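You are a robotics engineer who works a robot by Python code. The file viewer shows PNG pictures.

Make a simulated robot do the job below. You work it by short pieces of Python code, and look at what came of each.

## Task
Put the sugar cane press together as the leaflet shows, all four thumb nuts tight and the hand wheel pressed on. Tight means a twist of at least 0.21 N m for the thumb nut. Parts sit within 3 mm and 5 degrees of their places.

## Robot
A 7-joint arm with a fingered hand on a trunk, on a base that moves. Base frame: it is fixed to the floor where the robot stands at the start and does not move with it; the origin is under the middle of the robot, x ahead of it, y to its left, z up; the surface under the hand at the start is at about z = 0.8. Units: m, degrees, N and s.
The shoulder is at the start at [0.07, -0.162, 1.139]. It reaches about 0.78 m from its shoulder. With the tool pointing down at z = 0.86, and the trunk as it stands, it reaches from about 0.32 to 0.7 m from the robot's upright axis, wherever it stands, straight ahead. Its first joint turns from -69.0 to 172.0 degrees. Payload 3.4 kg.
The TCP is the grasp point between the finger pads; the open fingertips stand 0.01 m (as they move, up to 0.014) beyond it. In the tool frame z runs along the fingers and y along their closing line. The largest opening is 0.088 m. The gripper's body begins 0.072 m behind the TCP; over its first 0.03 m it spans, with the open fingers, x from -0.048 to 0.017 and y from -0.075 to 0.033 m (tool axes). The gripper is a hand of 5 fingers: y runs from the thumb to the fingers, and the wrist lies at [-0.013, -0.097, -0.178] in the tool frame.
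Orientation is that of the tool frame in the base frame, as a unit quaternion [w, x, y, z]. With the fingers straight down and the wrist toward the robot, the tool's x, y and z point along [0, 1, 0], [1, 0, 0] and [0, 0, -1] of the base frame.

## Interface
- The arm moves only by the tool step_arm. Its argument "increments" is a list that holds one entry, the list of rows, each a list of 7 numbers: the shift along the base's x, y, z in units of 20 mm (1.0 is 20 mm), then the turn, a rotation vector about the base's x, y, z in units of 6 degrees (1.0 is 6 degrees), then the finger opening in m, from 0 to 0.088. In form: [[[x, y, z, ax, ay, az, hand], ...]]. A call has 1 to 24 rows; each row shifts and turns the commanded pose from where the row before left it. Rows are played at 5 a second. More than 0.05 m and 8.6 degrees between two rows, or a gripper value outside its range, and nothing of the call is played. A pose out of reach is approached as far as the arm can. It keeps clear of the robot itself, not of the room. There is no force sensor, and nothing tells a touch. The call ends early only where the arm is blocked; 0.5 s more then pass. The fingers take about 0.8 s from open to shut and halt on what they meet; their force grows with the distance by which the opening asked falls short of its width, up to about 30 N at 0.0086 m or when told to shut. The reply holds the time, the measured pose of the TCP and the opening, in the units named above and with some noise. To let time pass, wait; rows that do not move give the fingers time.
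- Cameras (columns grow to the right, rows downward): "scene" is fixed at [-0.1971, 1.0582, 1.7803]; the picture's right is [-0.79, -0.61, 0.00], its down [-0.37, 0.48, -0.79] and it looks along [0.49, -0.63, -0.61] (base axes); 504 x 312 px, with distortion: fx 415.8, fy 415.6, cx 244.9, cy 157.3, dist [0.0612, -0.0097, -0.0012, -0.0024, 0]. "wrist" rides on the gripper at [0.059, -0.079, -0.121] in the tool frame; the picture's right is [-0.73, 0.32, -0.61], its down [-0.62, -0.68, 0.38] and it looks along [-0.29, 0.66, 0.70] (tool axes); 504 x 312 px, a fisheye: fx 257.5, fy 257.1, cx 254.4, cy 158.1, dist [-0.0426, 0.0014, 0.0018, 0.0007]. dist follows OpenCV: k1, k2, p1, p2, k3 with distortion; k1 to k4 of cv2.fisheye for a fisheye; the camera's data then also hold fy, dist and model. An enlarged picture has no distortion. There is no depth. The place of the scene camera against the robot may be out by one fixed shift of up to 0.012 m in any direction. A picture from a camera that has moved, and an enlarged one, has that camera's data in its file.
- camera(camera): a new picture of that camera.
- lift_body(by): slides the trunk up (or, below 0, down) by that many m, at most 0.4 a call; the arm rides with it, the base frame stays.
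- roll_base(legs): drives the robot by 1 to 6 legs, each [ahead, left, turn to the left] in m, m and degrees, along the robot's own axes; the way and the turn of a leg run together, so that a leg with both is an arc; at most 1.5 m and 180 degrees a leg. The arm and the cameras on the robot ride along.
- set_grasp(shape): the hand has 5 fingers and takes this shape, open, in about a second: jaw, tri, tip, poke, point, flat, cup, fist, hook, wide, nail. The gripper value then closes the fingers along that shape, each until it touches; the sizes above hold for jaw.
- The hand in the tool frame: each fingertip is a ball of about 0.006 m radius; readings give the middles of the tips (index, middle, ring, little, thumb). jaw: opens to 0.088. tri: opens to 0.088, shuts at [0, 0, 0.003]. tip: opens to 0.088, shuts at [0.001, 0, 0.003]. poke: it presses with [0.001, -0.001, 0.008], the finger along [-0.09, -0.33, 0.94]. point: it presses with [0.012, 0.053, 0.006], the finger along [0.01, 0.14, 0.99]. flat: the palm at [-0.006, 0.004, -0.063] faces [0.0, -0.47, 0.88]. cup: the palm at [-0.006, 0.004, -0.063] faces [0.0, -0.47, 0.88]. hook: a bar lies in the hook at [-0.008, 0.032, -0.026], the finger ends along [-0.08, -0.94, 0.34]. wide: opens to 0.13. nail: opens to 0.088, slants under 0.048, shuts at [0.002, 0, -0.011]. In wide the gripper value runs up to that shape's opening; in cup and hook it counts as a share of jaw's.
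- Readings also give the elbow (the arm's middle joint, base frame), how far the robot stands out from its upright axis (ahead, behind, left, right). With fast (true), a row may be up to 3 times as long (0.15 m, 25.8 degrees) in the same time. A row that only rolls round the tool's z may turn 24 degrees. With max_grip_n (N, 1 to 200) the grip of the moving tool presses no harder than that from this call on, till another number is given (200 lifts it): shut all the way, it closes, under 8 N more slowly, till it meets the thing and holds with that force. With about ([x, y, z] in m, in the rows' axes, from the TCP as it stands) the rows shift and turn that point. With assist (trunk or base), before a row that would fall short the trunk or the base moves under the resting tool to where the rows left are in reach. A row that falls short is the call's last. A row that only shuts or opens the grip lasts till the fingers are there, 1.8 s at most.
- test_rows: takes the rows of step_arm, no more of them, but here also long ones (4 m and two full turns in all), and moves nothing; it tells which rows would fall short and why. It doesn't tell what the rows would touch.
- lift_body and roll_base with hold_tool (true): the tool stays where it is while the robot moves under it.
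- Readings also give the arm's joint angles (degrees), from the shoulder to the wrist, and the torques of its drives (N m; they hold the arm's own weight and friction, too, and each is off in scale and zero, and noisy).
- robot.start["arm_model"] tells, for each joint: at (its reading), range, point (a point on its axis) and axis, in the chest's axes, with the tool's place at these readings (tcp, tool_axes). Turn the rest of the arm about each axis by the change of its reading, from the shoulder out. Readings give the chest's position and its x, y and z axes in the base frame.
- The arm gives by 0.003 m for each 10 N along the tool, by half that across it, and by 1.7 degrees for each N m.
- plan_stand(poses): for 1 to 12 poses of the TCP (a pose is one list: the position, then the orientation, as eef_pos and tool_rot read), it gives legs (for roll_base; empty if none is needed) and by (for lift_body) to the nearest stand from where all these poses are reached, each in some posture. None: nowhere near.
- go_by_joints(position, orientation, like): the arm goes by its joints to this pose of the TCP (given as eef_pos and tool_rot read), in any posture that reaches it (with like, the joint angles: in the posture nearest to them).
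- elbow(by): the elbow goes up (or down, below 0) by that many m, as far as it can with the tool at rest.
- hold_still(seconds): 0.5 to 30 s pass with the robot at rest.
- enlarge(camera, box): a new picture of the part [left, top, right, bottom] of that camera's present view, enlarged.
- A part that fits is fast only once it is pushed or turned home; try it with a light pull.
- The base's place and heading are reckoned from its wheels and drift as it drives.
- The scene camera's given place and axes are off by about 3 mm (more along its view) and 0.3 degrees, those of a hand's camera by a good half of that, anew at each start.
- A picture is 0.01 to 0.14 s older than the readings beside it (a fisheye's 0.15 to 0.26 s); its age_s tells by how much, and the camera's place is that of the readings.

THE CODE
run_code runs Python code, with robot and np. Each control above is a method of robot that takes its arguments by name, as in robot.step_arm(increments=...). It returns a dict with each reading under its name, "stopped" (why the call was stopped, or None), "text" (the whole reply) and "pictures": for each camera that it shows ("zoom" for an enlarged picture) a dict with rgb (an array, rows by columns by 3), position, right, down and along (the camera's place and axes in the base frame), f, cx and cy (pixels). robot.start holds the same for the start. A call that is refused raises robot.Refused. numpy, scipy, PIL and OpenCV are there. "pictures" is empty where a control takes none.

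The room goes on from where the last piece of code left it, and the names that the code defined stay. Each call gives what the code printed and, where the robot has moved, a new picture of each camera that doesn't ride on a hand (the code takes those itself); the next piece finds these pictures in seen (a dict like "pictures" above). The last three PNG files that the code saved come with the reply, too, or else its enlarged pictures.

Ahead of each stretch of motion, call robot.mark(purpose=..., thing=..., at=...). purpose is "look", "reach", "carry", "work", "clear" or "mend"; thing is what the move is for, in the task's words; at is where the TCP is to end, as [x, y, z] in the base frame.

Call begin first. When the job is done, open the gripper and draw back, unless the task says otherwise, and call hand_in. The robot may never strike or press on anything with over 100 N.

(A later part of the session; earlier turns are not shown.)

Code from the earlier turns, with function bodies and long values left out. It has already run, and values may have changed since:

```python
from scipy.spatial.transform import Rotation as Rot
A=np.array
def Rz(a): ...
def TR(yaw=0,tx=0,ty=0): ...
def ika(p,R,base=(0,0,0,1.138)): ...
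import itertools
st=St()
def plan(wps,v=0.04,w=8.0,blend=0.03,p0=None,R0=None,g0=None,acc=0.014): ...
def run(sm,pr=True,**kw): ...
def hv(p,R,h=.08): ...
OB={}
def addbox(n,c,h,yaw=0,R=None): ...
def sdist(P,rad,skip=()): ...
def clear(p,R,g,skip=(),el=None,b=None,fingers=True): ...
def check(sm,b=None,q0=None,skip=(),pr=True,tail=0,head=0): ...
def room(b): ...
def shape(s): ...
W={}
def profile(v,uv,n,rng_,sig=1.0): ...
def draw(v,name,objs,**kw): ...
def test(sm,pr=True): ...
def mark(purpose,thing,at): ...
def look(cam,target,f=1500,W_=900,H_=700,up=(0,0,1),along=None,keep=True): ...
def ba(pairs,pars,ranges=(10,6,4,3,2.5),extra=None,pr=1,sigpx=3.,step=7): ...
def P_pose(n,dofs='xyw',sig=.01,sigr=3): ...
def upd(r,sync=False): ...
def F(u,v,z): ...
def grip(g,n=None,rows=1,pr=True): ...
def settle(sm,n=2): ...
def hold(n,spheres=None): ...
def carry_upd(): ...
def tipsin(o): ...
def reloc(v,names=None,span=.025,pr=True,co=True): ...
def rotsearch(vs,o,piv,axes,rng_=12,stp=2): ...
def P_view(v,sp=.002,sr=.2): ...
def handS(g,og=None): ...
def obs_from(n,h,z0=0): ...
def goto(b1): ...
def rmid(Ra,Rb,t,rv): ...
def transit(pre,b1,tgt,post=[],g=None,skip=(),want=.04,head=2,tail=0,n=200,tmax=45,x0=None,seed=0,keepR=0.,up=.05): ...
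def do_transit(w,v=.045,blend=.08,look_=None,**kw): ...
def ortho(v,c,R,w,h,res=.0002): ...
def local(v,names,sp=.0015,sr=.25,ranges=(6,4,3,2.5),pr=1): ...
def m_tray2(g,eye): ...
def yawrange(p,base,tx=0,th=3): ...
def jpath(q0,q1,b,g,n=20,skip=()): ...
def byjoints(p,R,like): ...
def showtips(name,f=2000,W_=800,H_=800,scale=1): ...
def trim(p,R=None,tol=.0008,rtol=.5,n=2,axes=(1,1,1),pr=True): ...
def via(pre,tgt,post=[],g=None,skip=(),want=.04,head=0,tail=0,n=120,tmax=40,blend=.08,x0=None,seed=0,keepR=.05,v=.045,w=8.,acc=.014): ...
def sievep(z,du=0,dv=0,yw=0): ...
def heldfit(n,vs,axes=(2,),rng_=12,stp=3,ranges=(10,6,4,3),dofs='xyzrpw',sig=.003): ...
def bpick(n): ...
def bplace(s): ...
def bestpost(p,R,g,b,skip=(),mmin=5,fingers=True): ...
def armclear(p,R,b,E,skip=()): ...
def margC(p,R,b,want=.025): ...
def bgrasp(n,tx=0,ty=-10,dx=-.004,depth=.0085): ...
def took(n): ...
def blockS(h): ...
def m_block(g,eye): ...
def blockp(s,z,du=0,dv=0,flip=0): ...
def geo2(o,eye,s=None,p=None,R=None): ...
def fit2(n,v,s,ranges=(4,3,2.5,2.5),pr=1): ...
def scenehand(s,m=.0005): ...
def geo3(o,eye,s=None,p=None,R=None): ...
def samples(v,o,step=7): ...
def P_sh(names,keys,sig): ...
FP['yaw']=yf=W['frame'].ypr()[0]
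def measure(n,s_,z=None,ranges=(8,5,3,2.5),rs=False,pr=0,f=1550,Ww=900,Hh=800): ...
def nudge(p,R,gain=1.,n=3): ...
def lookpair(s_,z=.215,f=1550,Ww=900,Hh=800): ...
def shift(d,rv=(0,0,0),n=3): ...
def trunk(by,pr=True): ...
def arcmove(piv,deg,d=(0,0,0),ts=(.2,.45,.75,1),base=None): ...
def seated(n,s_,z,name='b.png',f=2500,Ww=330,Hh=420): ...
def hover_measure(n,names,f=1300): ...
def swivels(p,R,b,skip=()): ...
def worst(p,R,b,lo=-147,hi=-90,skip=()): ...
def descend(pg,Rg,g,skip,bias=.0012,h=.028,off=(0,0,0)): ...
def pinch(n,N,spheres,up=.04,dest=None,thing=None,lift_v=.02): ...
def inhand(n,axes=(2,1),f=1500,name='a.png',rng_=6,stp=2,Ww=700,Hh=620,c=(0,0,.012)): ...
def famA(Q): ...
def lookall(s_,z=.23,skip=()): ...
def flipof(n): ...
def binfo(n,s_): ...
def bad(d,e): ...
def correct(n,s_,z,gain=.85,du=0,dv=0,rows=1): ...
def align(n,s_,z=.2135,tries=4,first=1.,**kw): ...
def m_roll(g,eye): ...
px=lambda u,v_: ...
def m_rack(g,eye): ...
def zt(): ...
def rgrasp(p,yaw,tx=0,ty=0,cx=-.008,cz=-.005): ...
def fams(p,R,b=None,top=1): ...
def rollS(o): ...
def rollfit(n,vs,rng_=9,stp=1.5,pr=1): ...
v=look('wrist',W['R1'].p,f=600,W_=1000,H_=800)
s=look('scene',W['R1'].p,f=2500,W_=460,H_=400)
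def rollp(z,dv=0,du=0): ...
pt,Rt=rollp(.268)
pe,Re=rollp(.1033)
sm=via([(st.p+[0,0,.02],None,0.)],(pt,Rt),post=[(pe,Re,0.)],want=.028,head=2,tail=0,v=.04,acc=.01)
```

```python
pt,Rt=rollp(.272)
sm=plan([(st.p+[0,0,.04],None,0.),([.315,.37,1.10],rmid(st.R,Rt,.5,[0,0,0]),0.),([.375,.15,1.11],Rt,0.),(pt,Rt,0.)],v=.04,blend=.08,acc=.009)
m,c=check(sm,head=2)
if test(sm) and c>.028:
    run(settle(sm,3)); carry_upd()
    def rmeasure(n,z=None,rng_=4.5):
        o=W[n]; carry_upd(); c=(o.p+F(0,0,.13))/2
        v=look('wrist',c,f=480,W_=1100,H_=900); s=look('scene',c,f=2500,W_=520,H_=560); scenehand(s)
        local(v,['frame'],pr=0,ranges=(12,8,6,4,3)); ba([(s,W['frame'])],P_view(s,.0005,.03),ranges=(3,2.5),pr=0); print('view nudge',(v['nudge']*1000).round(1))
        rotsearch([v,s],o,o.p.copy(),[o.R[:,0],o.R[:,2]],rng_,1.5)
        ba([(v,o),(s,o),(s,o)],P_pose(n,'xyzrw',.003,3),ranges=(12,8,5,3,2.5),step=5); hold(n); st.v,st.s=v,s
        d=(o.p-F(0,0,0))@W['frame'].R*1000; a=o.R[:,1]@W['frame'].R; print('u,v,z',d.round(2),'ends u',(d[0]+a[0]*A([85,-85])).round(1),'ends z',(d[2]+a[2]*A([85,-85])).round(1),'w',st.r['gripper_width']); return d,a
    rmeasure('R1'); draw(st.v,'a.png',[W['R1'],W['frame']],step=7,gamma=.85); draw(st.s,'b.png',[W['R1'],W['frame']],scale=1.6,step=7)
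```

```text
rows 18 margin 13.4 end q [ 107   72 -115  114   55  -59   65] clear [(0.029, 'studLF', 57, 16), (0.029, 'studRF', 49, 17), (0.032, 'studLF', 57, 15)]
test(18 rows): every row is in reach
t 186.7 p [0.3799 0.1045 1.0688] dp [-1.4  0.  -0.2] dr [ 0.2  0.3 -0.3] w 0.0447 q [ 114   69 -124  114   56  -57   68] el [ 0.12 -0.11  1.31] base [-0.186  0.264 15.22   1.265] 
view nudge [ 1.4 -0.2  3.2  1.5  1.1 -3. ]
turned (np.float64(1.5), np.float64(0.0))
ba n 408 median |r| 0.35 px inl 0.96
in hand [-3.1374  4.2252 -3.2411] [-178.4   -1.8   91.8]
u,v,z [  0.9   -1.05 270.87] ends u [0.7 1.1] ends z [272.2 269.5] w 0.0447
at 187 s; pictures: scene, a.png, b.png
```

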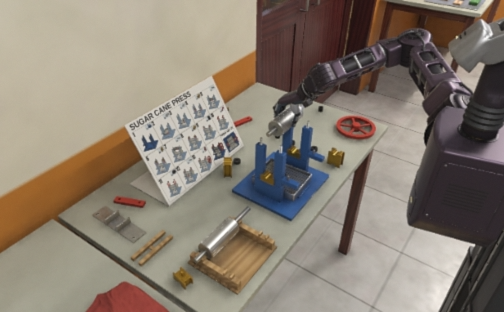

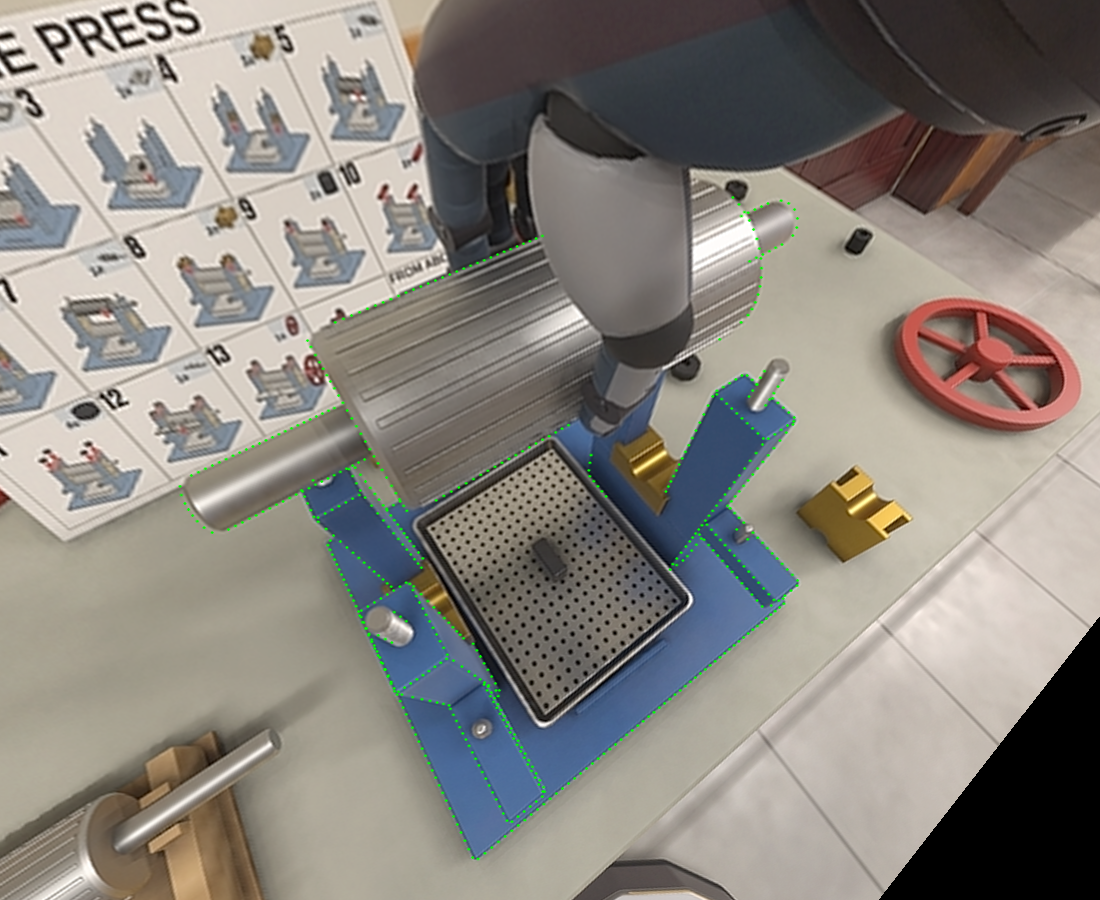

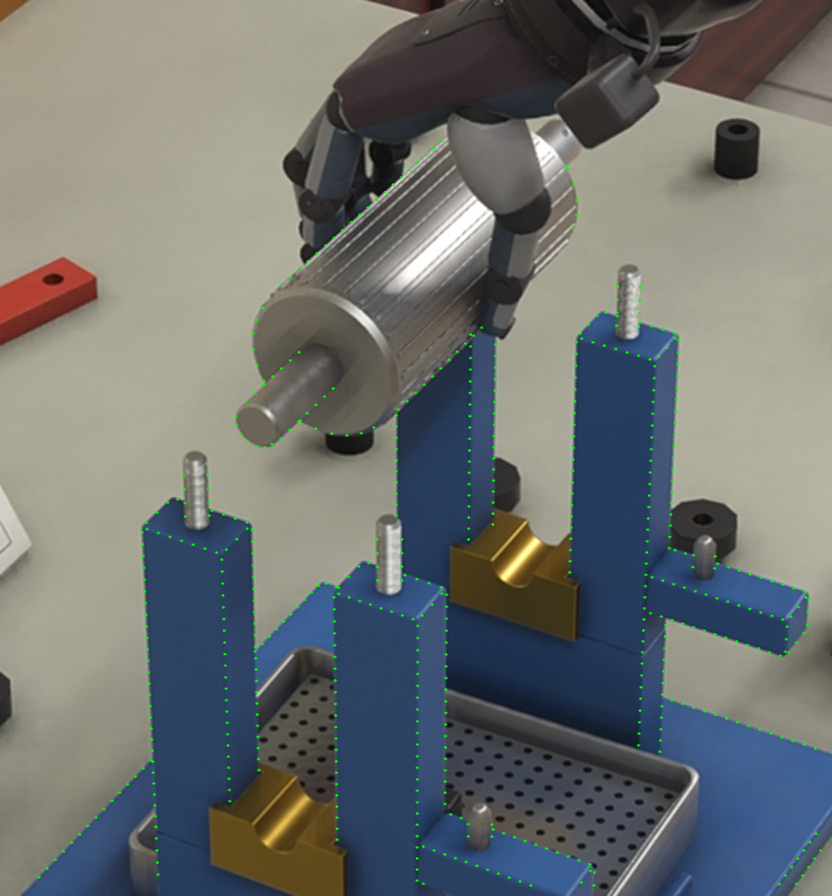

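```python
def rollc(z,dv=0,du=0):
    "commanded pose that brings the held roller there, from its measured pose"
    o=W[st.hn]; b=o.R[:,1]; t=W['frame'].R[:,1]*np.sign(b@W['frame'].R[:,1]); M=Rot.from_rotvec(np.cross(b,t)).as_matrix()
    pm=F(du,dv,z)+M@(st.mp-o.p); return st.p+(pm-st.mp),M@st.R
p1,R1_=rollc(.24); p2,R2_=rollc(.1185)
sm=plan([(p1,R1_,0.),(p2,R2_,0.)],v=.028,acc=.008,blend=.02); m,c=check(sm); print(worst(p2,R2_,st.base))
if test(sm):
    run(settle(sm,3)); rmeasure('R1',rng_=1.5); draw(st.v,'a.png',[W['R1'],W['frame']],step=7,gamma=.85); draw(st.s,'b.png',[W['R1'],W['LB1'],W['LB2']],scale=1.6,step=7)
```

```text
rows 9 margin 27.2 end q [  79   64 -112  104   30  -47   83] clear [(0.004, 'LB1', 50, 8), (0.004, 'LB1', 50, 7), (0.009, 'postLB', 52, 3)]
(33.74927565526377, 0.06602272739235657)
test(9 rows): every row is in reach
t 189.1 p [0.38   0.1047 0.9166] dp [-0.3 -0.7  0.1] dr [ 0.1  0.1 -0.1] w 0.0438 q [  90   62 -125  105   31  -46   88] el [ 0.15 -0.09  1.24] base [-0.186  0.265 15.22   1.257] 
view nudge [-0.7 -0.8  0.6 -2.2  3.  -3.9]
turned (np.float64(1.5), np.float64(0.0))
ba n 258 median |r| 0.38 px inl 0.91
in hand [-3.3578  2.531  -2.9143] [-175.8   -1.7   92. ]
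u,v,z [ -0.64  -1.05 118.44] ends u [-0.6 -0.6] ends z [122.2 114.7] w 0.0438
at 189 s; pictures: scene, a.png, b.png
```

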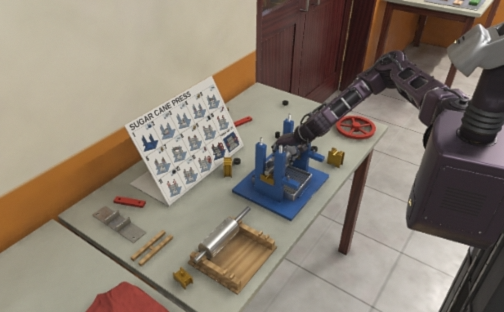

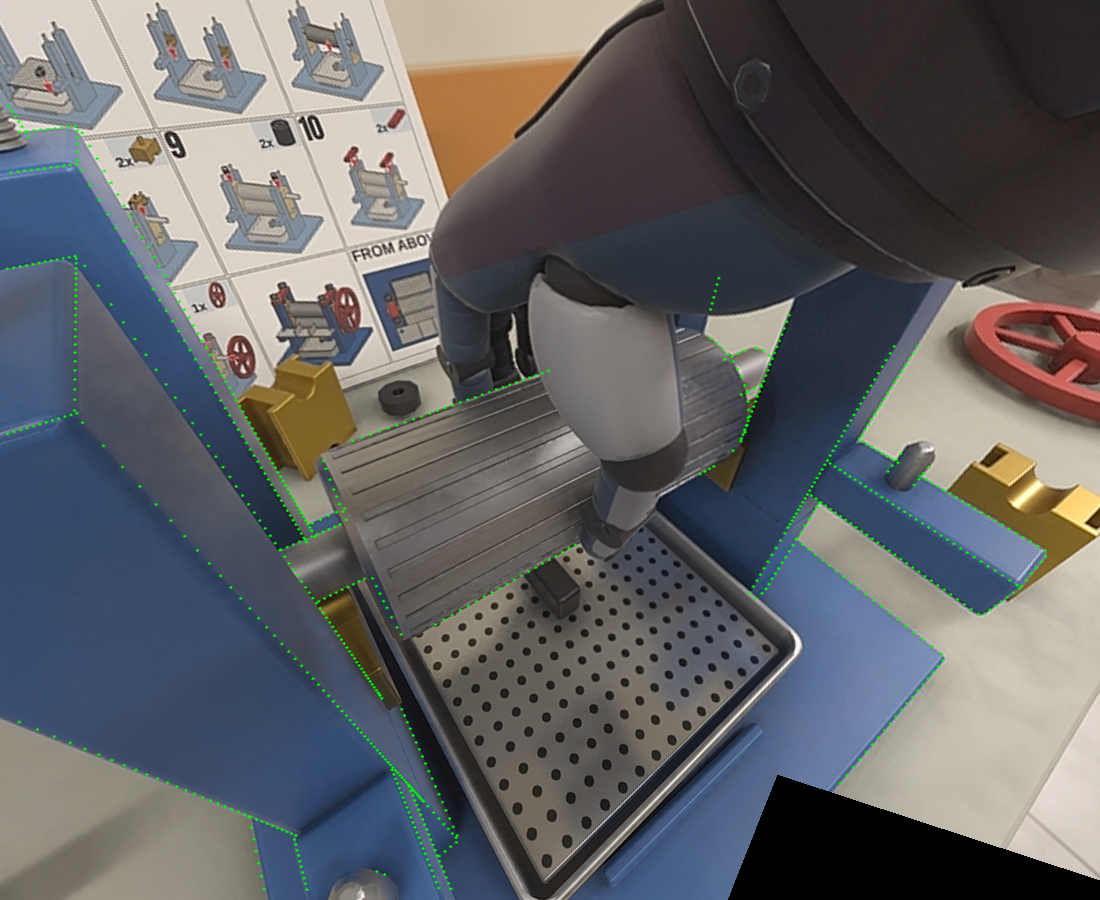

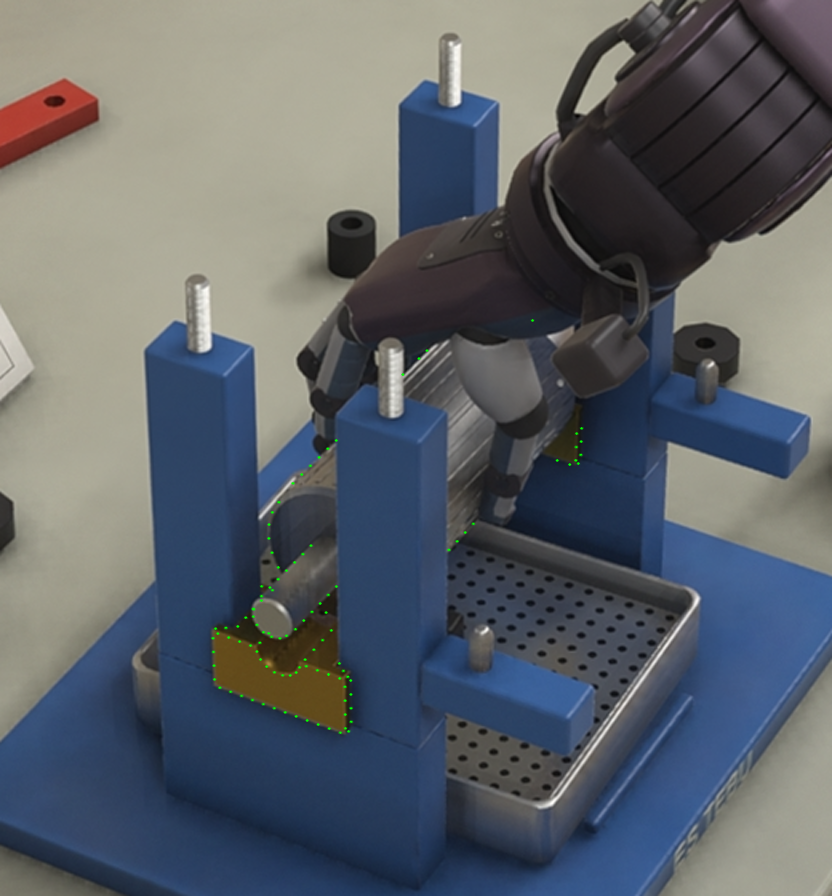

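```python
p1,R1_=rollc(.110); p2,R2_=rollc(.1025)
run(settle(plan([(p1,R1_,0.,.007),(p2,R2_,0.,.005)],blend=.002,w=2),2)); rmeasure('R1',rng_=1.5); draw(st.v,'a.png',[W['R1'],W['frame']],step=7,gamma=.85,scale=.8); draw(st.s,'b.png',[W['R1'],W['LB1'],W['LB2']],scale=1.6,step=7)
```

```text
t 191.4 p [0.3813 0.1072 0.9005] dp [0.4 0.8 0.1] dr [ 0.2 -0.2  0. ] w 0.0438 q [  88   60 -124  104   29  -48   88] el [ 0.15 -0.08  1.23] base [-0.187  0.265 15.22   1.25 ] 
view nudge [ 0.5  0.2 -0.5 -0.8  5.9 -6.7]
turned (np.float64(0.0), np.float64(-1.5))
ba n 231 median |r| 0.67 px inl 0.73
in hand [-3.3611  1.5341 -5.2351] [-176.5   -1.8   92.3]
u,v,z [ -0.35   1.62 104.77] ends u [-0.  -0.7] ends z [103.9 105.6] w 0.0438
at 191 s; pictures: scene, a.png, b.png
```

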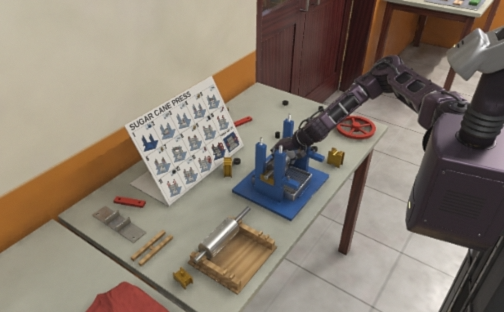

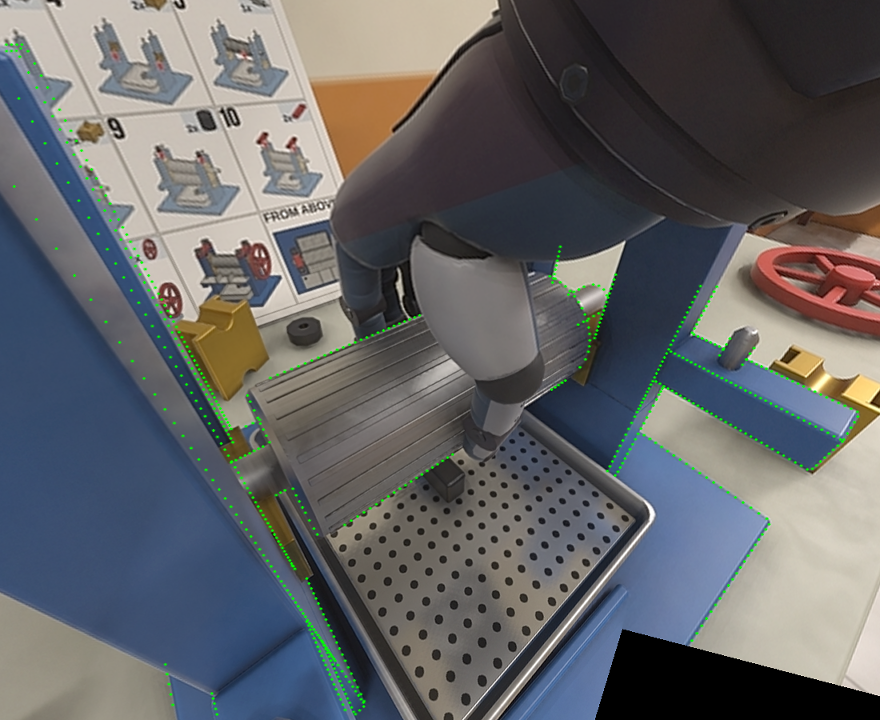

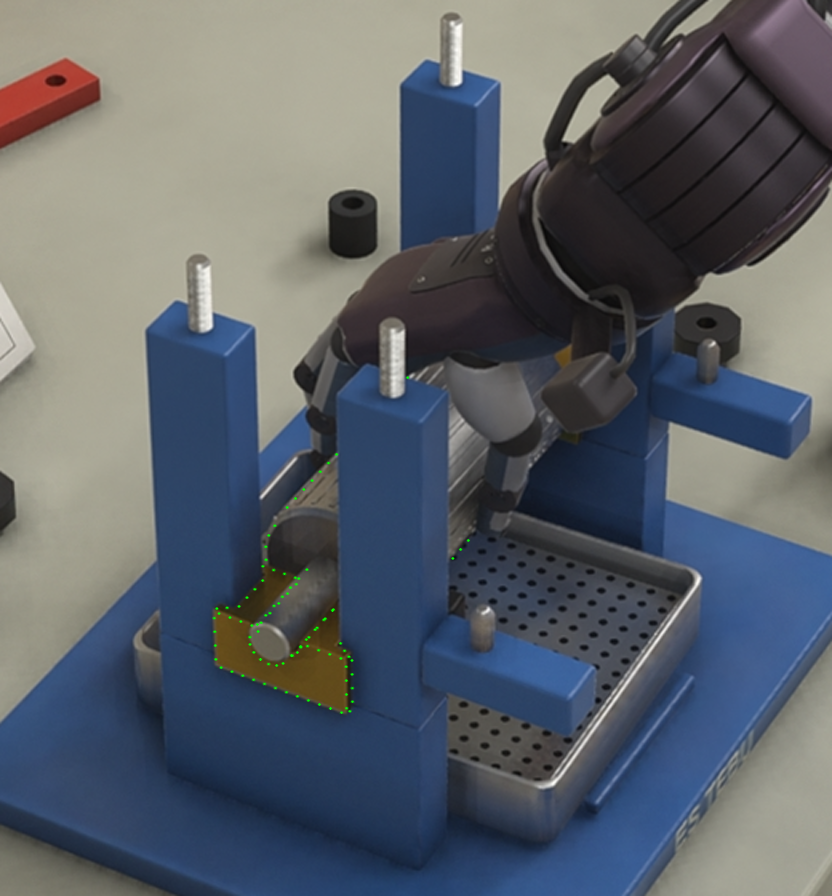

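```python
def rseat(n,z,name='b.png'):
    o=W[n]; s=look('scene',F(0,0.02,z+.02),f=2500,W_=520,H_=500); scenehand(s); ba([(s,W['frame'])],P_view(s,.0005,.03),ranges=(3,2.5),pr=0)
    dv=(o.p-F(0,0,0))@W['frame'].R[:,1]; o.p=F(0,dv,z); o.R=Rz(yf); out=[]
    for d in np.arange(-4,4.1,.5):
        o.p=F(0,d/1000,z); idx,ts,uv,n_=samples(s,o,2); E,_=o.geo(s['position']); k=np.abs((E[idx,1]-E[idx,0])@o.R[:,1])<1e-4
        out.append(profile(s,uv[k],n_[k],1)[1][:,1:-1].mean())
    print(np.round(out,1)); d=np.arange(-4,4.1,.5)[np.argmax(out)]; o.p=F(0,d/1000,z); print('v',d); draw(s,name,[o],scale=2,step=6); return s
s=rseat('R1',.1036); rmeasure('R1',rng_=0)
```

```text
[ 4.1  4.8  5.7  7.   8.7 11.2 13.6 15.9 16.5 15.4 13.2 10.5  8.4  7.3  6.9  6.8  5.4]
v 0.0
view nudge [ 1.2 -0.1 -0.3 -2.5  5.1 -2.6]
turned (np.float64(0.0), np.float64(0.0))
ba n 242 median |r| 0.51 px inl 0.92
in hand [-3.8272  1.776  -5.4387] [-176.1   -1.8   92.4]
u,v,z [ -0.1    1.18 105.01] ends u [ 0.3 -0.5] ends z [104.7 105.3] w 0.0438
at 191 s; pictures: b.png
```

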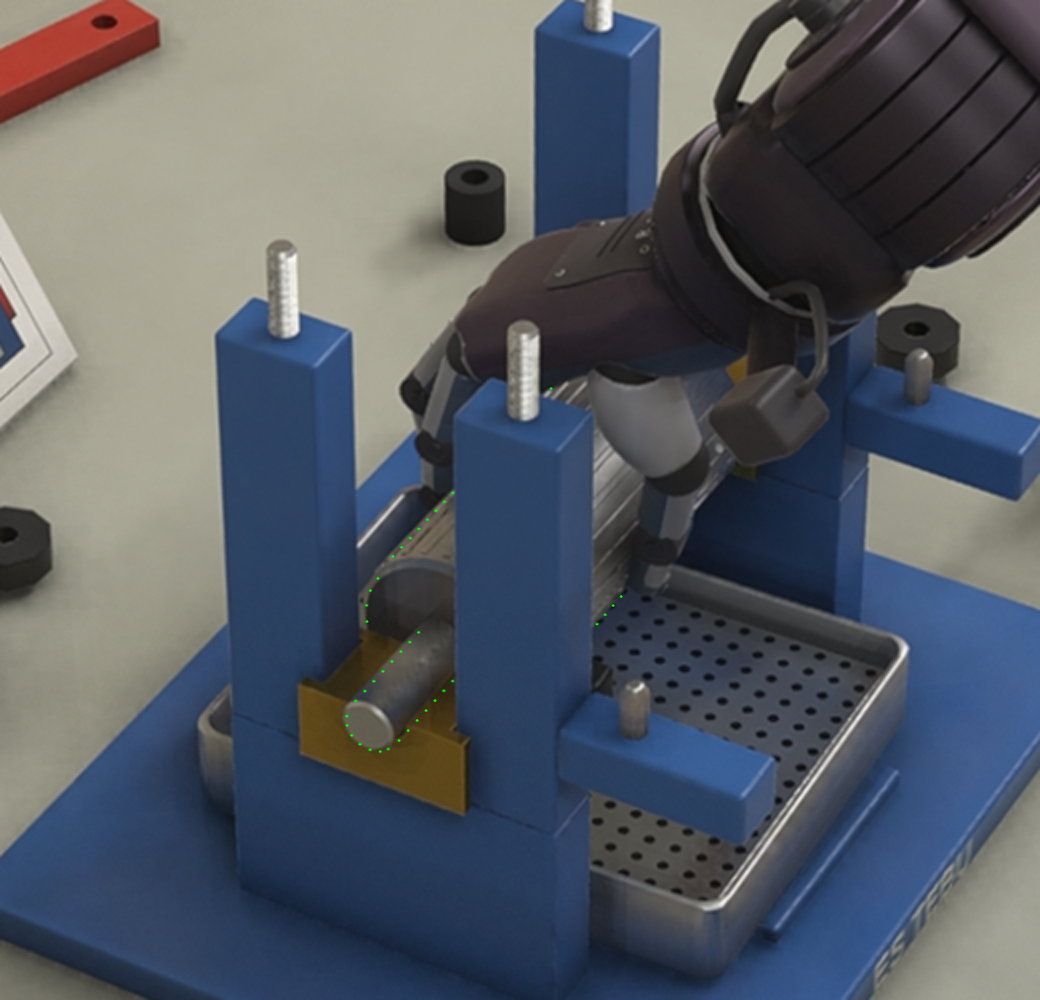

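```python
mark('clear','short roller',st.mp+[0,0,.17])
grip(.074,rows=1,pr=False); st.hn=None; st.held=np.zeros((0,4))
s=rseat('R1',.104); addbox('roll1',F(0,0,.104),[.026,.065,.026],yf); addbox('shaft1',F(0,0,.104),[.008,.106,.008],yf)
```

```text
[ 4.   4.6  5.4  6.6  8.1 10.3 12.7 14.9 16.5 16.1 14.  11.7  9.3  7.8  7.   7.   5.9]
v 0.0
at 194 s; pictures: scene, b.png
```

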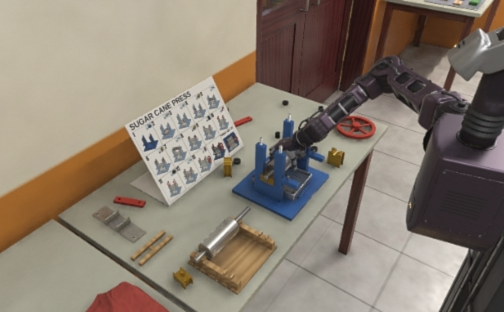

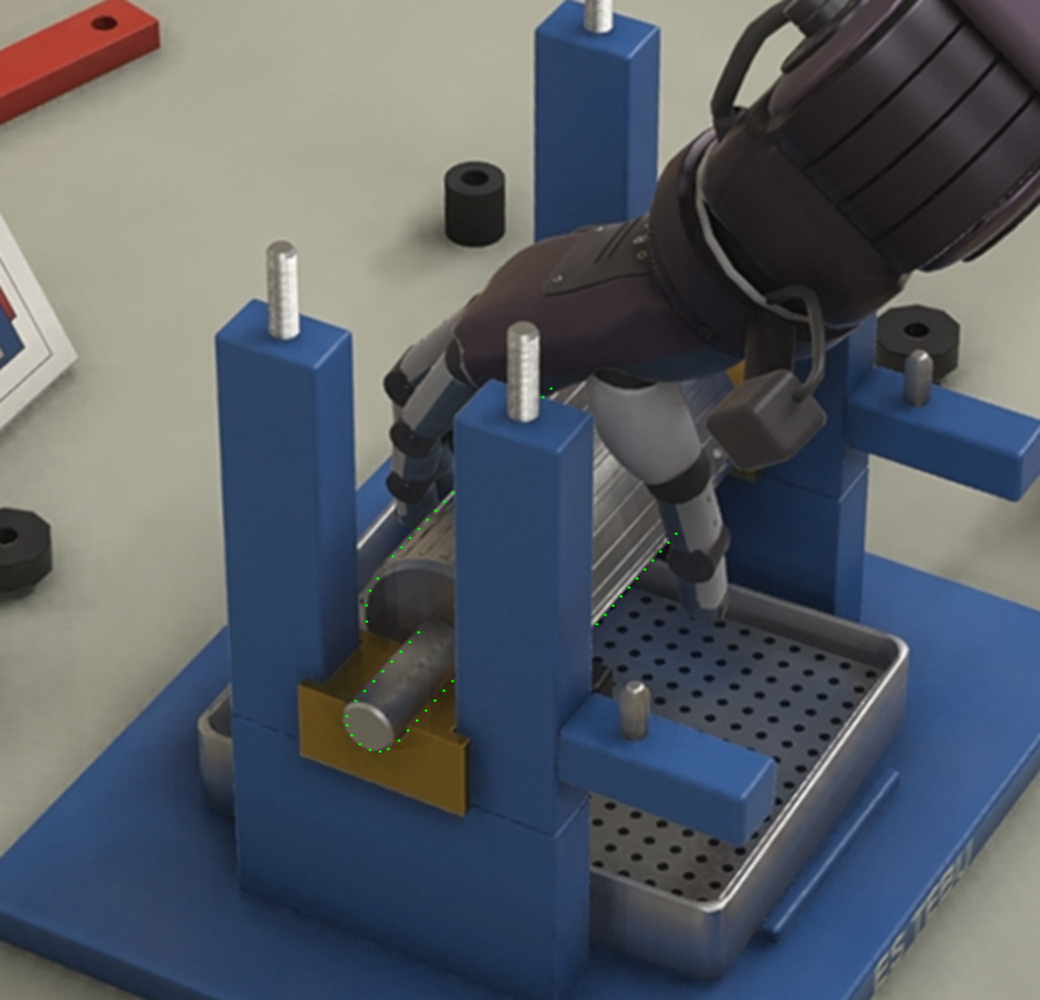

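```python
def wr(p,R,b,sg=-1,lo=-142,hi=-95,skip=()):
    "best margin and least arm room among the elbows that the controller likes, for one wrist side"
    Q,m,E=ika(p,R,b)
    if not len(m): return -1,-1
    k=(Q[:,0]>5)&(Q[:,2]>lo)&(Q[:,2]<hi)&(m>1)&(Q[:,5]*sg>0)
    if k.sum()<2: return -1,-1
    return int(m[k].max()),round(float(armclear(p,R,b,E[k],skip).min()),3)
def mbp(s_,z,tx,ty,h=.0576,depth=.016,dx=-.002):
    R=TR(yf+90,tx,ty); return F(0,s_*.0851,z+h-depth)-R@[dx,0,.003],R
b=st.base
for tx,ty in((0,-15),(10,-15),(0,0),(15,0),(20,-10)):
    for zt_ in(1.17,1.26):
        b=st.base[:3]+(zt_,); out=[]
        for nm,(p,R) in(('MB2',bgrasp('MB2',tx,ty,-.002,.016)),('MB1',bgrasp('MB1',tx,ty,-.002,.016)),('Rhi',mbp(-1,.245,tx,ty)),('Rlo',mbp(-1,.15,tx,ty)),('Lhi',mbp(1,.245,tx,ty)),('Llo',mbp(1,.15,tx,ty))):
            out.append('%s %s%s h%.3f'%(nm,wr(p,R,b,-1),wr(p,R,b,1)[0],clear(p,R,.05,('MB1','MB2','table'))[0]))
        print(tx,ty,zt_,' | '.join(out))
```

```text
0 -15 1.17 MB2 (-1, -1)-1 h0.053 | MB1 (-1, -1)-1 h-0.013 | Rhi (7, 0.197)7 h0.054 | Rlo (16, 0.116)16 h0.014 | Lhi (23, 0.183)23 h0.054 | Llo (31, 0.101)31 h0.015
0 -15 1.26 MB2 (-1, -1)20 h0.053 | MB1 (-1, -1)-1 h-0.013 | Rhi (15, 0.2)15 h0.054 | Rlo (24, 0.116)26 h0.014 | Lhi (31, 0.189)31 h0.054 | Llo (40, 0.104)40 h0.015
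10 -15 1.17 MB2 (-1, -1)-1 h0.049 | MB1 (-1, -1)-1 h0.007 | Rhi (9, 0.2)9 h0.050 | Rlo (18, 0.112)18 h0.012 | Lhi (21, 0.192)21 h0.050 | Llo (27, 0.112)27 h0.012
10 -15 1.26 MB2 (15, 0.163)37 h0.049 | MB1 (-1, -1)-1 h0.007 | Rhi (17, 0.203)17 h0.050 | Rlo (29, 0.112)29 h0.012 | Lhi (27, 0.203)27 h0.050 | Llo (37, 0.112)37 h0.012
0 0 1.17 MB2 (6, 0.176)7 h0.054 | MB1 (-1, -1)-1 h0.010 | Rhi (-1, -1)-1 h0.055 | Rlo (3, 0.12)3 h0.015 | Lhi (12, 0.177)12 h0.055 | Llo (21, 0.101)21 h0.015
0 0 1.26 MB2 (2, 0.165)2 h0.054 | MB1 (-1, -1)-1 h0.010 | Rhi (3, 0.204)3 h0.055 | Rlo (10, 0.12)10 h0.015 | Lhi (21, 0.193)21 h0.055 | Llo (27, 0.108)27 h0.015
15 0 1.17 MB2 (16, 0.133)16 h0.049 | MB1 (-1, -1)-1 h0.011 | Rhi (-1, -1)-1 h0.048 | Rlo (7, 0.117)7 h0.015 | Lhi (10, 0.204)10 h0.048 | Llo (17, 0.117)17 h0.015
15 0 1.26 MB2 (24, 0.133)25 h0.049 | MB1 (-1, -1)-1 h0.011 | Rhi (6, 0.209)6 h0.048 | Rlo (16, 0.117)16 h0.015 | Lhi (17, 0.209)17 h0.048 | Llo (24, 0.117)24 h0.015
20 -10 1.17 MB2 (-1, -1)-1 h0.044 | MB1 (-1, -1)-1 h0.012 | Rhi (6, 0.207)6 h0.046 | Rlo (15, 0.114)15 h0.012 | Lhi (16, 0.208)16 h0.046 | Llo (21, 0.114)21 h0.012
20 -10 1.26 MB2 (40, 0.127)40 h0.044 | MB1 (-1, -1)-1 h0.012 | Rhi (14, 0.208)14 h0.046 | Rlo (23, 0.114)23 h0.012 | Lhi (21, 0.208)21 h0.046 | Llo (28, 0.114)28 h0.012
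at 194 s; pictures: none, as the robot has not moved
```

```python
import time
for tx,ty in((10,0),(20,0),(20,-10),(10,5),(25,-15),(15,-5)):
    p,R=bgrasp('MB1',tx,ty,-.002,.016); Sx=handS(.046); P=p+Sx[:,:3]@R.T
    print(tx,ty,[(k,round(sdist(P,Sx[:,3],[q for q in OB if q!=k])[0],3),sdist(P,Sx[:,3],[q for q in OB if q!=k])[2]) for k in('postLB','studLB','leaflet','nutD','postRB')])
print(OB['leaflet'])
```

```text
10 0 [('postLB', 0.027, 37), ('studLB', 0.04, 37), ('leaflet', 0.015, 17), ('nutD', 0.043, 20), ('postRB', 0.087, 36)]
20 0 [('postLB', 0.049, 37), ('studLB', 0.06, 37), ('leaflet', 0.008, 17), ('nutD', 0.047, 20), ('postRB', 0.123, 36)]
20 -10 [('postLB', 0.036, 37), ('studLB', 0.051, 37), ('leaflet', 0.013, 17), ('nutD', 0.048, 20), ('postRB', 0.129, 36)]
10 5 [('postLB', 0.036, 37), ('studLB', 0.049, 37), ('leaflet', 0.012, 17), ('nutD', 0.043, 20), ('postRB', 0.086, 36)]
25 -15 [('postLB', 0.047, 37), ('studLB', 0.064, 37), ('leaflet', 0.011, 17), ('nutD', 0.049, 14), ('postRB', 0.151, 36)]
15 -5 [('postLB', 0.03, 37), ('studLB', 0.043, 37), ('leaflet', 0.014, 17), ('nutD', 0.045, 20), ('postRB', 0.108, 36)]
(array([0.698, 0.215, 0.934]), array([0.003, 0.21 , 0.151]), array([[ 0.8671, -0.0283,  0.4973],
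       [ 0.0246,  0.9996,  0.014 ],
       [-0.4975,  0.0001,  0.8674]]))
at 194 s; pictures: none, as the robot has not moved
```

```python
t0=time.time(); st.shape='tri'
def best_z(poses,b,zs=(1.1,1.16,1.22,1.28,1.34),want=.02):
    best=(-9,None)
    for z in zs:
        bb=b+(z,)
        if room(bb)<.035: continue
        m=99
        for p,R in poses:
            a,c=wr(p,R,bb,-1); a2,c2=wr(p,R,bb,1) if a<10 else (-1,-1)
            if a2>a: a,c=a2,c2
            m=min(m,a+min(c-want,0)*400 if a>0 else -1)
            if m<=best[0]: break
        if m>best[0]: best=(round(m),z)
    return best
G={}
G['MB1']=[hv(*bgrasp('MB1',tx,ty,-.002,.016),.08) for tx,ty in((18,-6),)][0]
G['plL']=[mbp(1,z,18,-6) for z in(.15,.245)]
G['R2']=hv(*rgrasp(W['R2'].p,2.4,-2),.1); G['R2pl']=[rgrasp(F(0,0,z),yf,-2) for z in(.16,.28)]
G['TB1']=hv(*bgrasp('TB1',0,-15,-.002,.0085),.08)
G['MB2']=hv(*bgrasp('MB2',15,-12,-.002,.016),.08); G['plR']=[mbp(-1,z,15,-12) for z in(.15,.245)]
res_=[]
for b in itertools.product((-.12,-.08,-.04,0.),(.1,.18,.26,.34),(0,15,30,45,60)):
    if room(b+(1.3,))<.035: continue
    a=best_z(G['MB1'],b)
    if a[0]<8: continue
    res_.append((b,a,[best_z(G[k],b) for k in('plL','R2','R2pl','TB1','MB2','plR')]))
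    if time.time()-t0>100: print('cut',b); break
for r_ in res_: print(r_)
```

```text
((-0.12, 0.1, 30), (10, 1.16), [(29, 1.34), (13, 1.1), (7, 1.34), (-1, 1.1), (16, 1.22), (-1, 1.1)])
((-0.12, 0.1, 45), (23, 1.16), [(22, 1.34), (13, 1.28), (-1, 1.1), (5, 1.1), (24, 1.28), (21, 1.34)])
((-0.12, 0.1, 60), (28, 1.22), [(-1, 1.1), (14, 1.34), (-1, 1.1), (31, 1.1), (20, 1.22), (16, 1.34)])
((-0.12, 0.18, 30), (21, 1.16), [(24, 1.34), (14, 1.1), (8, 1.34), (18, 1.1), (27, 1.22), (12, 1.28)])
((-0.12, 0.18, 45), (26, 1.22), [(-1, 1.1), (12, 1.34), (-1, 1.1), (36, 1.1), (18, 1.28), (27, 1.34)])
((-0.12, 0.18, 60), (19, 1.28), [(20, 1.34), (10, 1.34), (4, 1.34), (39, 1.22), (13, 1.16), (12, 1.34)])
((-0.12, 0.26, 15), (11, 1.1), [(28, 1.34), (16, 1.16), (16, 1.34), (16, 1.1), (30, 1.22), (-1, 1.1)])
((-0.12, 0.26, 30), (24, 1.16), [(21, 1.34), (12, 1.16), (-1, 1.1), (36, 1.1), (22, 1.22), (22, 1.34)])
((-0.12, 0.26, 45), (26, 1.22), [(18, 1.34), (9, 1.34), (9, 1.34), (40, 1.22), (13, 1.16), (21, 1.34)])
((-0.12, 0.26, 60), (16, 1.16), [(20, 1.34), (7, 1.34), (11, 1.34), (42, 1.28), (8, 1.1), (15, 1.34)])
((-0.12, 0.34, 30), (21, 1.16), [(-1, 1.1), (11, 1.34), (14, 1.28), (39, 1.22), (19, 1.16), (19, 1.34)])
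((-0.12, 0.34, 60), (14, 1.16), [(14, 1.34), (5, 1.34), (19, 1.34), (42, 1.34), (6, 1.16), (17, 1.28)])
((-0.08, 0.1, 30), (25, 1.16), [(26, 1.34), (12, 1.1), (-1, 1.1), (-1, 1.1), (9, 1.22), (-1, 1.1)])
((-0.08, 0.1, 45), (27, 1.22), [(18, 1.34), (12, 1.28), (-1, 1.1), (17, 1.1), (18, 1.28), (12, 1.34)])
((-0.08, 0.1, 60), (30, 1.28), [(-1, 1.1), (12, 1.34), (-1, 1.1), (33, 1.16), (18, 1.22), (12, 1.34)])
((-0.08, 0.18, 15), (22, 1.16), [(28, 1.34), (8, 1.1), (8, 1.34), (-1, 1.1), (22, 1.22), (25, 1.34)])
((-0.08, 0.18, 30), (29, 1.22), [(20, 1.34), (13, 1.34), (-1, 1.1), (22, 1.1), (28, 1.28), (7, 1.28)])
((-0.08, 0.18, 45), (34, 1.28), [(-1, 1.1), (10, 1.34), (-1, 1.1), (36, 1.16), (24, 1.28), (19, 1.34)])
((-0.08, 0.18, 60), (22, 1.34), [(10, 1.34), (5, 1.28), (-1, 1.1), (38, 1.28), (7, 1.1), (12, 1.34)])
((-0.08, 0.26, 0), (10, 1.1), [(31, 1.34), (6, 1.1), (16, 1.34), (-1, 1.1), (33, 1.34), (29, 1.34)])
((-0.08, 0.26, 15), (27, 1.16), [(25, 1.34), (16, 1.1), (7, 1.34), (18, 1.1), (31, 1.22), (-1, 1.1)])
((-0.08, 0.26, 30), (28, 1.22), [(-1, 1.1), (10, 1.1), (-1, 1.1), (35, 1.16), (25, 1.28), (24, 1.34)])
((-0.08, 0.26, 45), (33, 1.28), [(14, 1.34), (5, 1.28), (1, 1.34), (38, 1.28), (17, 1.22), (16, 1.34)])
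((-0.08, 0.26, 60), (36, 1.22), [(14, 1.34), (-1, 1.1), (4, 1.34), (42, 1.34), (-1, 1.1), (12, 1.34)])
((-0.08, 0.34, 0), (11, 1.1), [(28, 1.34), (15, 1.1), (19, 1.34), (14, 1.1), (18, 1.34), (22, 1.34)])
((-0.08, 0.34, 15), (26, 1.16), [(22, 1.34), (11, 1.1), (-1, 1.1), (32, 1.1), (25, 1.22), (-1, 1.1)])
((-0.08, 0.34, 30), (30, 1.22), [(-1, 1.1), (6, 1.28), (9, 1.34), (38, 1.28), (18, 1.22), (20, 1.34)])
((-0.08, 0.34, 45), (9, 1.34), [(19, 1.34), (-1, 1.1), (11, 1.34), (41, 1.34), (12, 1.1), (15, 1.34)])
((-0.08, 0.34, 60), (19, 1.16), [(10, 1.34), (-1, 1.1), (16, 1.34), (40, 1.34), (-1, 1.1), (16, 1.28)])
((-0.04, 0.1, 15), (22, 1.16), [(29, 1.34), (-1, 1.1), (4, 1.34), (-1, 1.1), (-1, 1.1), (13, 1.1)])
((-0.04, 0.1, 30), (29, 1.28), [(18, 1.16), (9, 1.1), (-1, 1.1), (-1, 1.1), (19, 1.34), (-1, 1.1)])
((-0.04, 0.1, 45), (32, 1.28), [(9, 1.22), (10, 1.22), (-1, 1.1), (23, 1.1), (13, 1.28), (3, 1.34)])
((-0.04, 0.1, 60), (32, 1.34), [(-1, 1.1), (8, 1.34), (-1, 1.1), (33, 1.16), (14, 1.22), (4, 1.34)])
((-0.04, 0.18, 0), (16, 1.16), [(30, 1.22), (-1, 1.1), (9, 1.34), (-1, 1.1), (32, 1.34), (23, 1.22)])
((-0.04, 0.18, 15), (28, 1.22), [(20, 1.16), (5, 1.1), (-1, 1.1), (-1, 1.1), (15, 1.22), (-1, 1.1)])
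((-0.04, 0.18, 30), (32, 1.28), [(11, 1.34), (11, 1.1), (-1, 1.1), (20, 1.16), (23, 1.28), (11, 1.34)])
((-0.04, 0.18, 45), (36, 1.34), [(-1, 1.1), (7, 1.1), (-1, 1.1), (34, 1.22), (22, 1.22), (11, 1.34)])
((-0.04, 0.18, 60), (11, 1.16), [(1, 1.34), (5, 1.34), (-1, 1.1), (36, 1.28), (-1, 1.1), (11, 1.34)])
((-0.04, 0.26, 0), (26, 1.16), [(26, 1.22), (4, 1.1), (7, 1.34), (-1, 1.1), (37, 1.34), (26, 1.34)])
((-0.04, 0.26, 15), (29, 1.22), [(16, 1.22), (12, 1.1), (-1, 1.1), (17, 1.16), (30, 1.22), (-1, 1.1)])
((-0.04, 0.26, 30), (33, 1.28), [(-1, 1.1), (9, 1.1), (-1, 1.1), (34, 1.16), (16, 1.22), (20, 1.34)])
((-0.04, 0.26, 45), (35, 1.34), [(5, 1.34), (-1, 1.1), (-1, 1.1), (34, 1.34), (15, 1.22), (11, 1.34)])
((-0.04, 0.26, 60), (35, 1.22), [(5, 1.34), (-1, 1.1), (-1, 1.1), (36, 1.34), (-1, 1.1), (15, 1.34)])
((-0.04, 0.34, 0), (27, 1.16), [(26, 1.34), (11, 1.1), (10, 1.34), (14, 1.16), (-1, 1.1), (24, 1.34)])
((-0.04, 0.34, 15), (29, 1.22), [(17, 1.34), (11, 1.1), (-1, 1.1), (30, 1.16), (24, 1.22), (16, 1.34)])
((-0.04, 0.34, 30), (38, 1.28), [(12, 1.34), (5, 1.1), (2, 1.34), (34, 1.28), (17, 1.22), (23, 1.34)])
((-0.04, 0.34, 45), (28, 1.34), [(11, 1.34), (-1, 1.1), (5, 1.34), (35, 1.34), (12, 1.1), (10, 1.34)])
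((-0.04, 0.34, 60), (29, 1.22), [(10, 1.34), (-1, 1.1), (11, 1.34), (34, 1.34), (-1, 1.1), (11, 1.28)])
((0.0, 0.1, 0), (16, 1.16), [(31, 1.28), (-1, 1.1), (6, 1.1), (-1, 1.1), (17, 1.34), (15, 1.1)])
((0.0, 0.1, 15), (27, 1.22), [(22, 1.1), (-1, 1.1), (-1, 1.1), (-1, 1.1), (-1, 1.1), (6, 1.1)])
((0.0, 0.1, 30), (30, 1.34), [(13, 1.1), (5, 1.1), (-1, 1.1), (-1, 1.1), (-1, 1.1), (-1, 1.1)])
((0.0, 0.1, 45), (35, 1.34), [(1, 1.16), (10, 1.1), (-1, 1.1), (21, 1.16), (2, 1.22), (-1, 1.1)])
((0.0, 0.1, 60), (41, 1.34), [(-1, 1.1), (6, 1.28), (-1, 1.1), (33, 1.22), (-1, 1.1), (-1, 1.1)])
((0.0, 0.18, 0), (28, 1.22), [(23, 1.1), (-1, 1.1), (1, 1.34), (-1, 1.1), (8, 1.16), (14, 1.1)])
((0.0, 0.18, 15), (30, 1.28), [(14, 1.1), (3, 1.1), (-1, 1.1), (-1, 1.1), (10, 1.22), (-1, 1.1)])
((0.0, 0.18, 30), (36, 1.34), [(5, 1.1), (10, 1.1), (-1, 1.1), (16, 1.16), (18, 1.28), (3, 1.34)])
((0.0, 0.18, 45), (39, 1.34), [(-1, 1.1), (7, 1.1), (-1, 1.1), (31, 1.22), (18, 1.22), (3, 1.34)])
((0.0, 0.18, 60), (27, 1.22), [(-1, 1.1), (-1, 1.1), (-1, 1.1), (34, 1.34), (-1, 1.1), (8, 1.34)])
((0.0, 0.26, 0), (29, 1.22), [(19, 1.1), (-1, 1.1), (-1, 1.1), (-1, 1.1), (13, 1.16), (20, 1.34)])
((0.0, 0.26, 15), (32, 1.28), [(10, 1.1), (8, 1.1), (-1, 1.1), (12, 1.22), (25, 1.22), (7, 1.28)])
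((0.0, 0.26, 30), (40, 1.34), [(-1, 1.1), (9, 1.1), (-1, 1.1), (30, 1.16), (23, 1.28), (13, 1.34)])
((0.0, 0.26, 45), (13, 1.16), [(-1, 1.1), (-1, 1.1), (-1, 1.1), (33, 1.34), (13, 1.16), (10, 1.34)])
((0.0, 0.26, 60), (32, 1.28), [(-1, 1.1), (-1, 1.1), (-1, 1.1), (29, 1.34), (-1, 1.1), (15, 1.34)])
((0.0, 0.34, 0), (30, 1.22), [(16, 1.34), (9, 1.1), (2, 1.34), (11, 1.22), (20, 1.22), (-1, 1.1)])
((0.0, 0.34, 15), (34, 1.28), [(-1, 1.1), (11, 1.1), (-1, 1.1), (27, 1.1), (29, 1.28), (22, 1.34)])
((0.0, 0.34, 30), (39, 1.34), [(3, 1.34), (-1, 1.1), (-1, 1.1), (29, 1.34), (16, 1.34), (17, 1.34)])
((0.0, 0.34, 45), (42, 1.34), [(3, 1.34), (-1, 1.1), (-1, 1.1), (29, 1.34), (8, 1.1), (16, 1.34)])
((0.0, 0.34, 60), (33, 1.28), [(6, 1.34), (-1, 1.1), (4, 1.28), (26, 1.34), (-1, 1.1), (8, 1.28)])
at 194 s; pictures: none, as the robot has not moved
```

```python
st.shape='jaw'
TXM,TYM=14,-14
pg,Rg=bgrasp('MB2',TXM,TYM,-.002,.016); ph=pg+[0,0,.075]
for nm,(p,R) in(('hover',(ph,Rg)),('grasp',(pg,Rg)),('hi',mbp(-1,.245,TXM,TYM)),('lo',mbp(-1,.15,TXM,TYM))): print(nm); fams(p,R)
sm=via([(st.p+[0,0,.13],None,.074)],(ph,Rg),post=[(pg,Rg,.074)],g=.074,want=.025,head=3,tail=0,skip=('MB2',))
print(A([p for p,_,_ in sm]).round(3)[::2])
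```

```text
hover
   29 [ -37   88   10   82  121  -51 -104] [ 0.02 -0.16  1.23] q3 range 7.0 19.0
   29 [-37  88  10  82 -59  51  76] [ 0.02 -0.16  1.23] q3 range 7.0 19.0
   13 [105  33 134  82  79  66  -6] [0.2  0.01 1.3 ] q3 range 124.0 146.0
   11 [ -52  123  -24   82 -152  -39 -161] [ 0.13 -0.09  1.33] q3 range -29.0 -21.0
   33 [ -17   91  -14   82  127  -48 -107] [ 0.03 -0.16  1.24] q3 range -14.0 -7.0
   37 [-29  95  -7  82 -46  44  70] [ 0.04 -0.16  1.26] q3 range -16.0 -7.0
   19 [-47 116 -19  82   9  36  32] [ 0.1  -0.11  1.32] q3 range -34.0 -19.0
grasp
   15 [  -7   64    1   71   93  -66 -104] [ 0.   -0.13  1.11] q3 range 1.0 18.0
   15 [ -7  64   1  71 -87  66  76] [ 0.   -0.13  1.11] q3 range 1.0 18.0
   9 [ 86  32 138  71  92  69  -6] [0.21 0.02 1.21] q3 range 126.0 145.0
   37 [  25   81  -61   71  127  -44 -113] [ 0.04 -0.15  1.19] q3 range -133.0 -5.0
   39 [ 45  82 -86  71 -46  42  63] [ 0.05 -0.15  1.2 ] q3 range -133.0 -5.0
hi
   12 [ 127   12  135   84 -116  -66 -155] [0.18 0.12 1.42] q3 range 122.0 143.0
   25 [-41 117  24  84 135 -54 -84] [ 0.11 -0.1   1.35] q3 range 5.0 55.0
   26 [-38 121  17  84 -38  52  92] [ 0.11 -0.09  1.36] q3 range 0.0 55.0
   12 [127  12 135  84  64  66  25] [0.18 0.12 1.42] q3 range 122.0 143.0
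   1 [ -38  146  -17   84 -162  -46 -128] [0.14 0.   1.43] q3 range -17.0 -17.0
   16 [ 121   71 -125   84  118  -65  -75] [ 0.1  -0.12  1.3 ] q3 range -138.0 -76.0
   16 [ 121   71 -125   84  -62   65  105] [ 0.1  -0.12  1.3 ] q3 range -138.0 -4.0
   8 [-36 139  -9  84   1  45  64] [ 0.13 -0.03  1.42] q3 range -17.0 -9.0
lo
   7 [ 114   13  137   83 -104  -63 -165] [0.21 0.12 1.35] q3 range 120.0 145.0
   12 [ -53  123   14   83  152  -38 -100] [ 0.14 -0.08  1.33] q3 range 9.0 38.0
   15 [-51 130   3  83  -8  35  66] [ 0.15 -0.05  1.36] q3 range 3.0 38.0
   14 [111  10 133  83  81  67  14] [0.22 0.13 1.34] q3 range 120.0 145.0
   6 [ -52  141  -10   83 -158  -37 -136] [ 0.17 -0.01  1.38] q3 range -14.0 -10.0
   28 [ 101   72 -118   83  116  -53  -80] [ 0.11 -0.11  1.26] q3 range -142.0 -33.0
   28 [ 101   72 -118   83  -64   53  100] [ 0.11 -0.11  1.26] q3 range -142.0 -33.0
   13 [-51 134  -1  83   2  35  58] [ 0.16 -0.04  1.36] q3 range -14.0 -1.0
via [ 0.347 -0.032  1.094] [  0.4   0.2 -10.7  -8.4]
rows 22 margin -1.7 end q None clear [(0.023, 'studRF', 20, 5), (0.025, 'studRF', 2, 10), (0.027, 'studRF', 3, 9)]
test(22 rows): every row is in reach
[[ 0.381  0.106  0.911]
 [ 0.381  0.106  0.973]
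 [ 0.374  0.076  1.04 ]
 [ 0.356  0.007  1.074]
 [ 0.339 -0.042  1.067]
 [ 0.324 -0.067  1.024]
 [ 0.308 -0.09   0.978]
 [ 0.294 -0.111  0.936]
 [ 0.289 -0.119  0.92 ]]
at 194 s; pictures: scene
```

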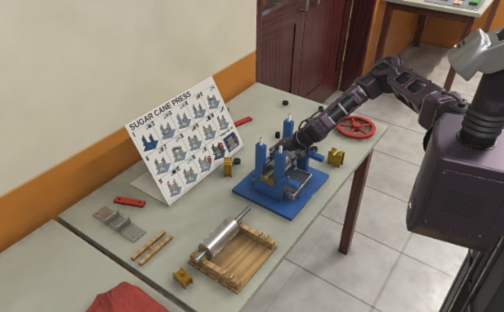

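```python
sm=plan([(st.p+[0,0,.175],None,.074),([.335,-.05,1.095],rmid(st.R,Rg,.55,[0,-6,-4]),.074),(ph,Rg,.074)],v=.045,blend=.06)
m,c=check(sm,head=2,skip=('MB2',))
if test(sm) and c>.025:
    run(sm[:4],pr=False) if False else None
    mark('reach','middle block',pg); run(sm); shape('tri')
    v=look('wrist',W['MB2'].p+[0.03,0,.03],f=800,W_=1000,H_=800); reloc(v,['MB2','nutC','nutB','buf1','frame'],span=.008)
    draw(v,'a.png',[W[k] for k in('MB2','nutC','nutB','buf1','frame')],step=7,gamma=.85)
```

```text
rows 18 margin 2.7 end q [ -17   91  -14   82  127  -48 -107] clear [(0.034, 'roll1', 4, 2), (0.034, 'studRF', 2, 12), (0.035, 'studRF', 4, 11)]
test(18 rows): every row is in reach
t 197.7 p [ 0.2884 -0.1195  0.9212] dp [-0.6 -0.4  0.9] dr [ 0.1 -0.1  0.1] w 0.0743 q [ 103   90 -133   82  124  -48 -105] el [ 0.03 -0.17  1.24] base [-0.189  0.264 15.22   1.258] 
tri 0.086 [[0.0067, 0.0495, 0.0023], [-0.0071, 0.0496, 0.0032], [-0.0212, -0.0054, -0.0429], [-0.0305, -0.0083, -0.0476], [0.0003, -0.0495, 0.0008]]
ba n 389 median |r| 1.01 px inl 0.76
reloc shift mm [ 1.4 -0.3  0. ] deg -0.11
at 199 s; pictures: scene, a.png
```

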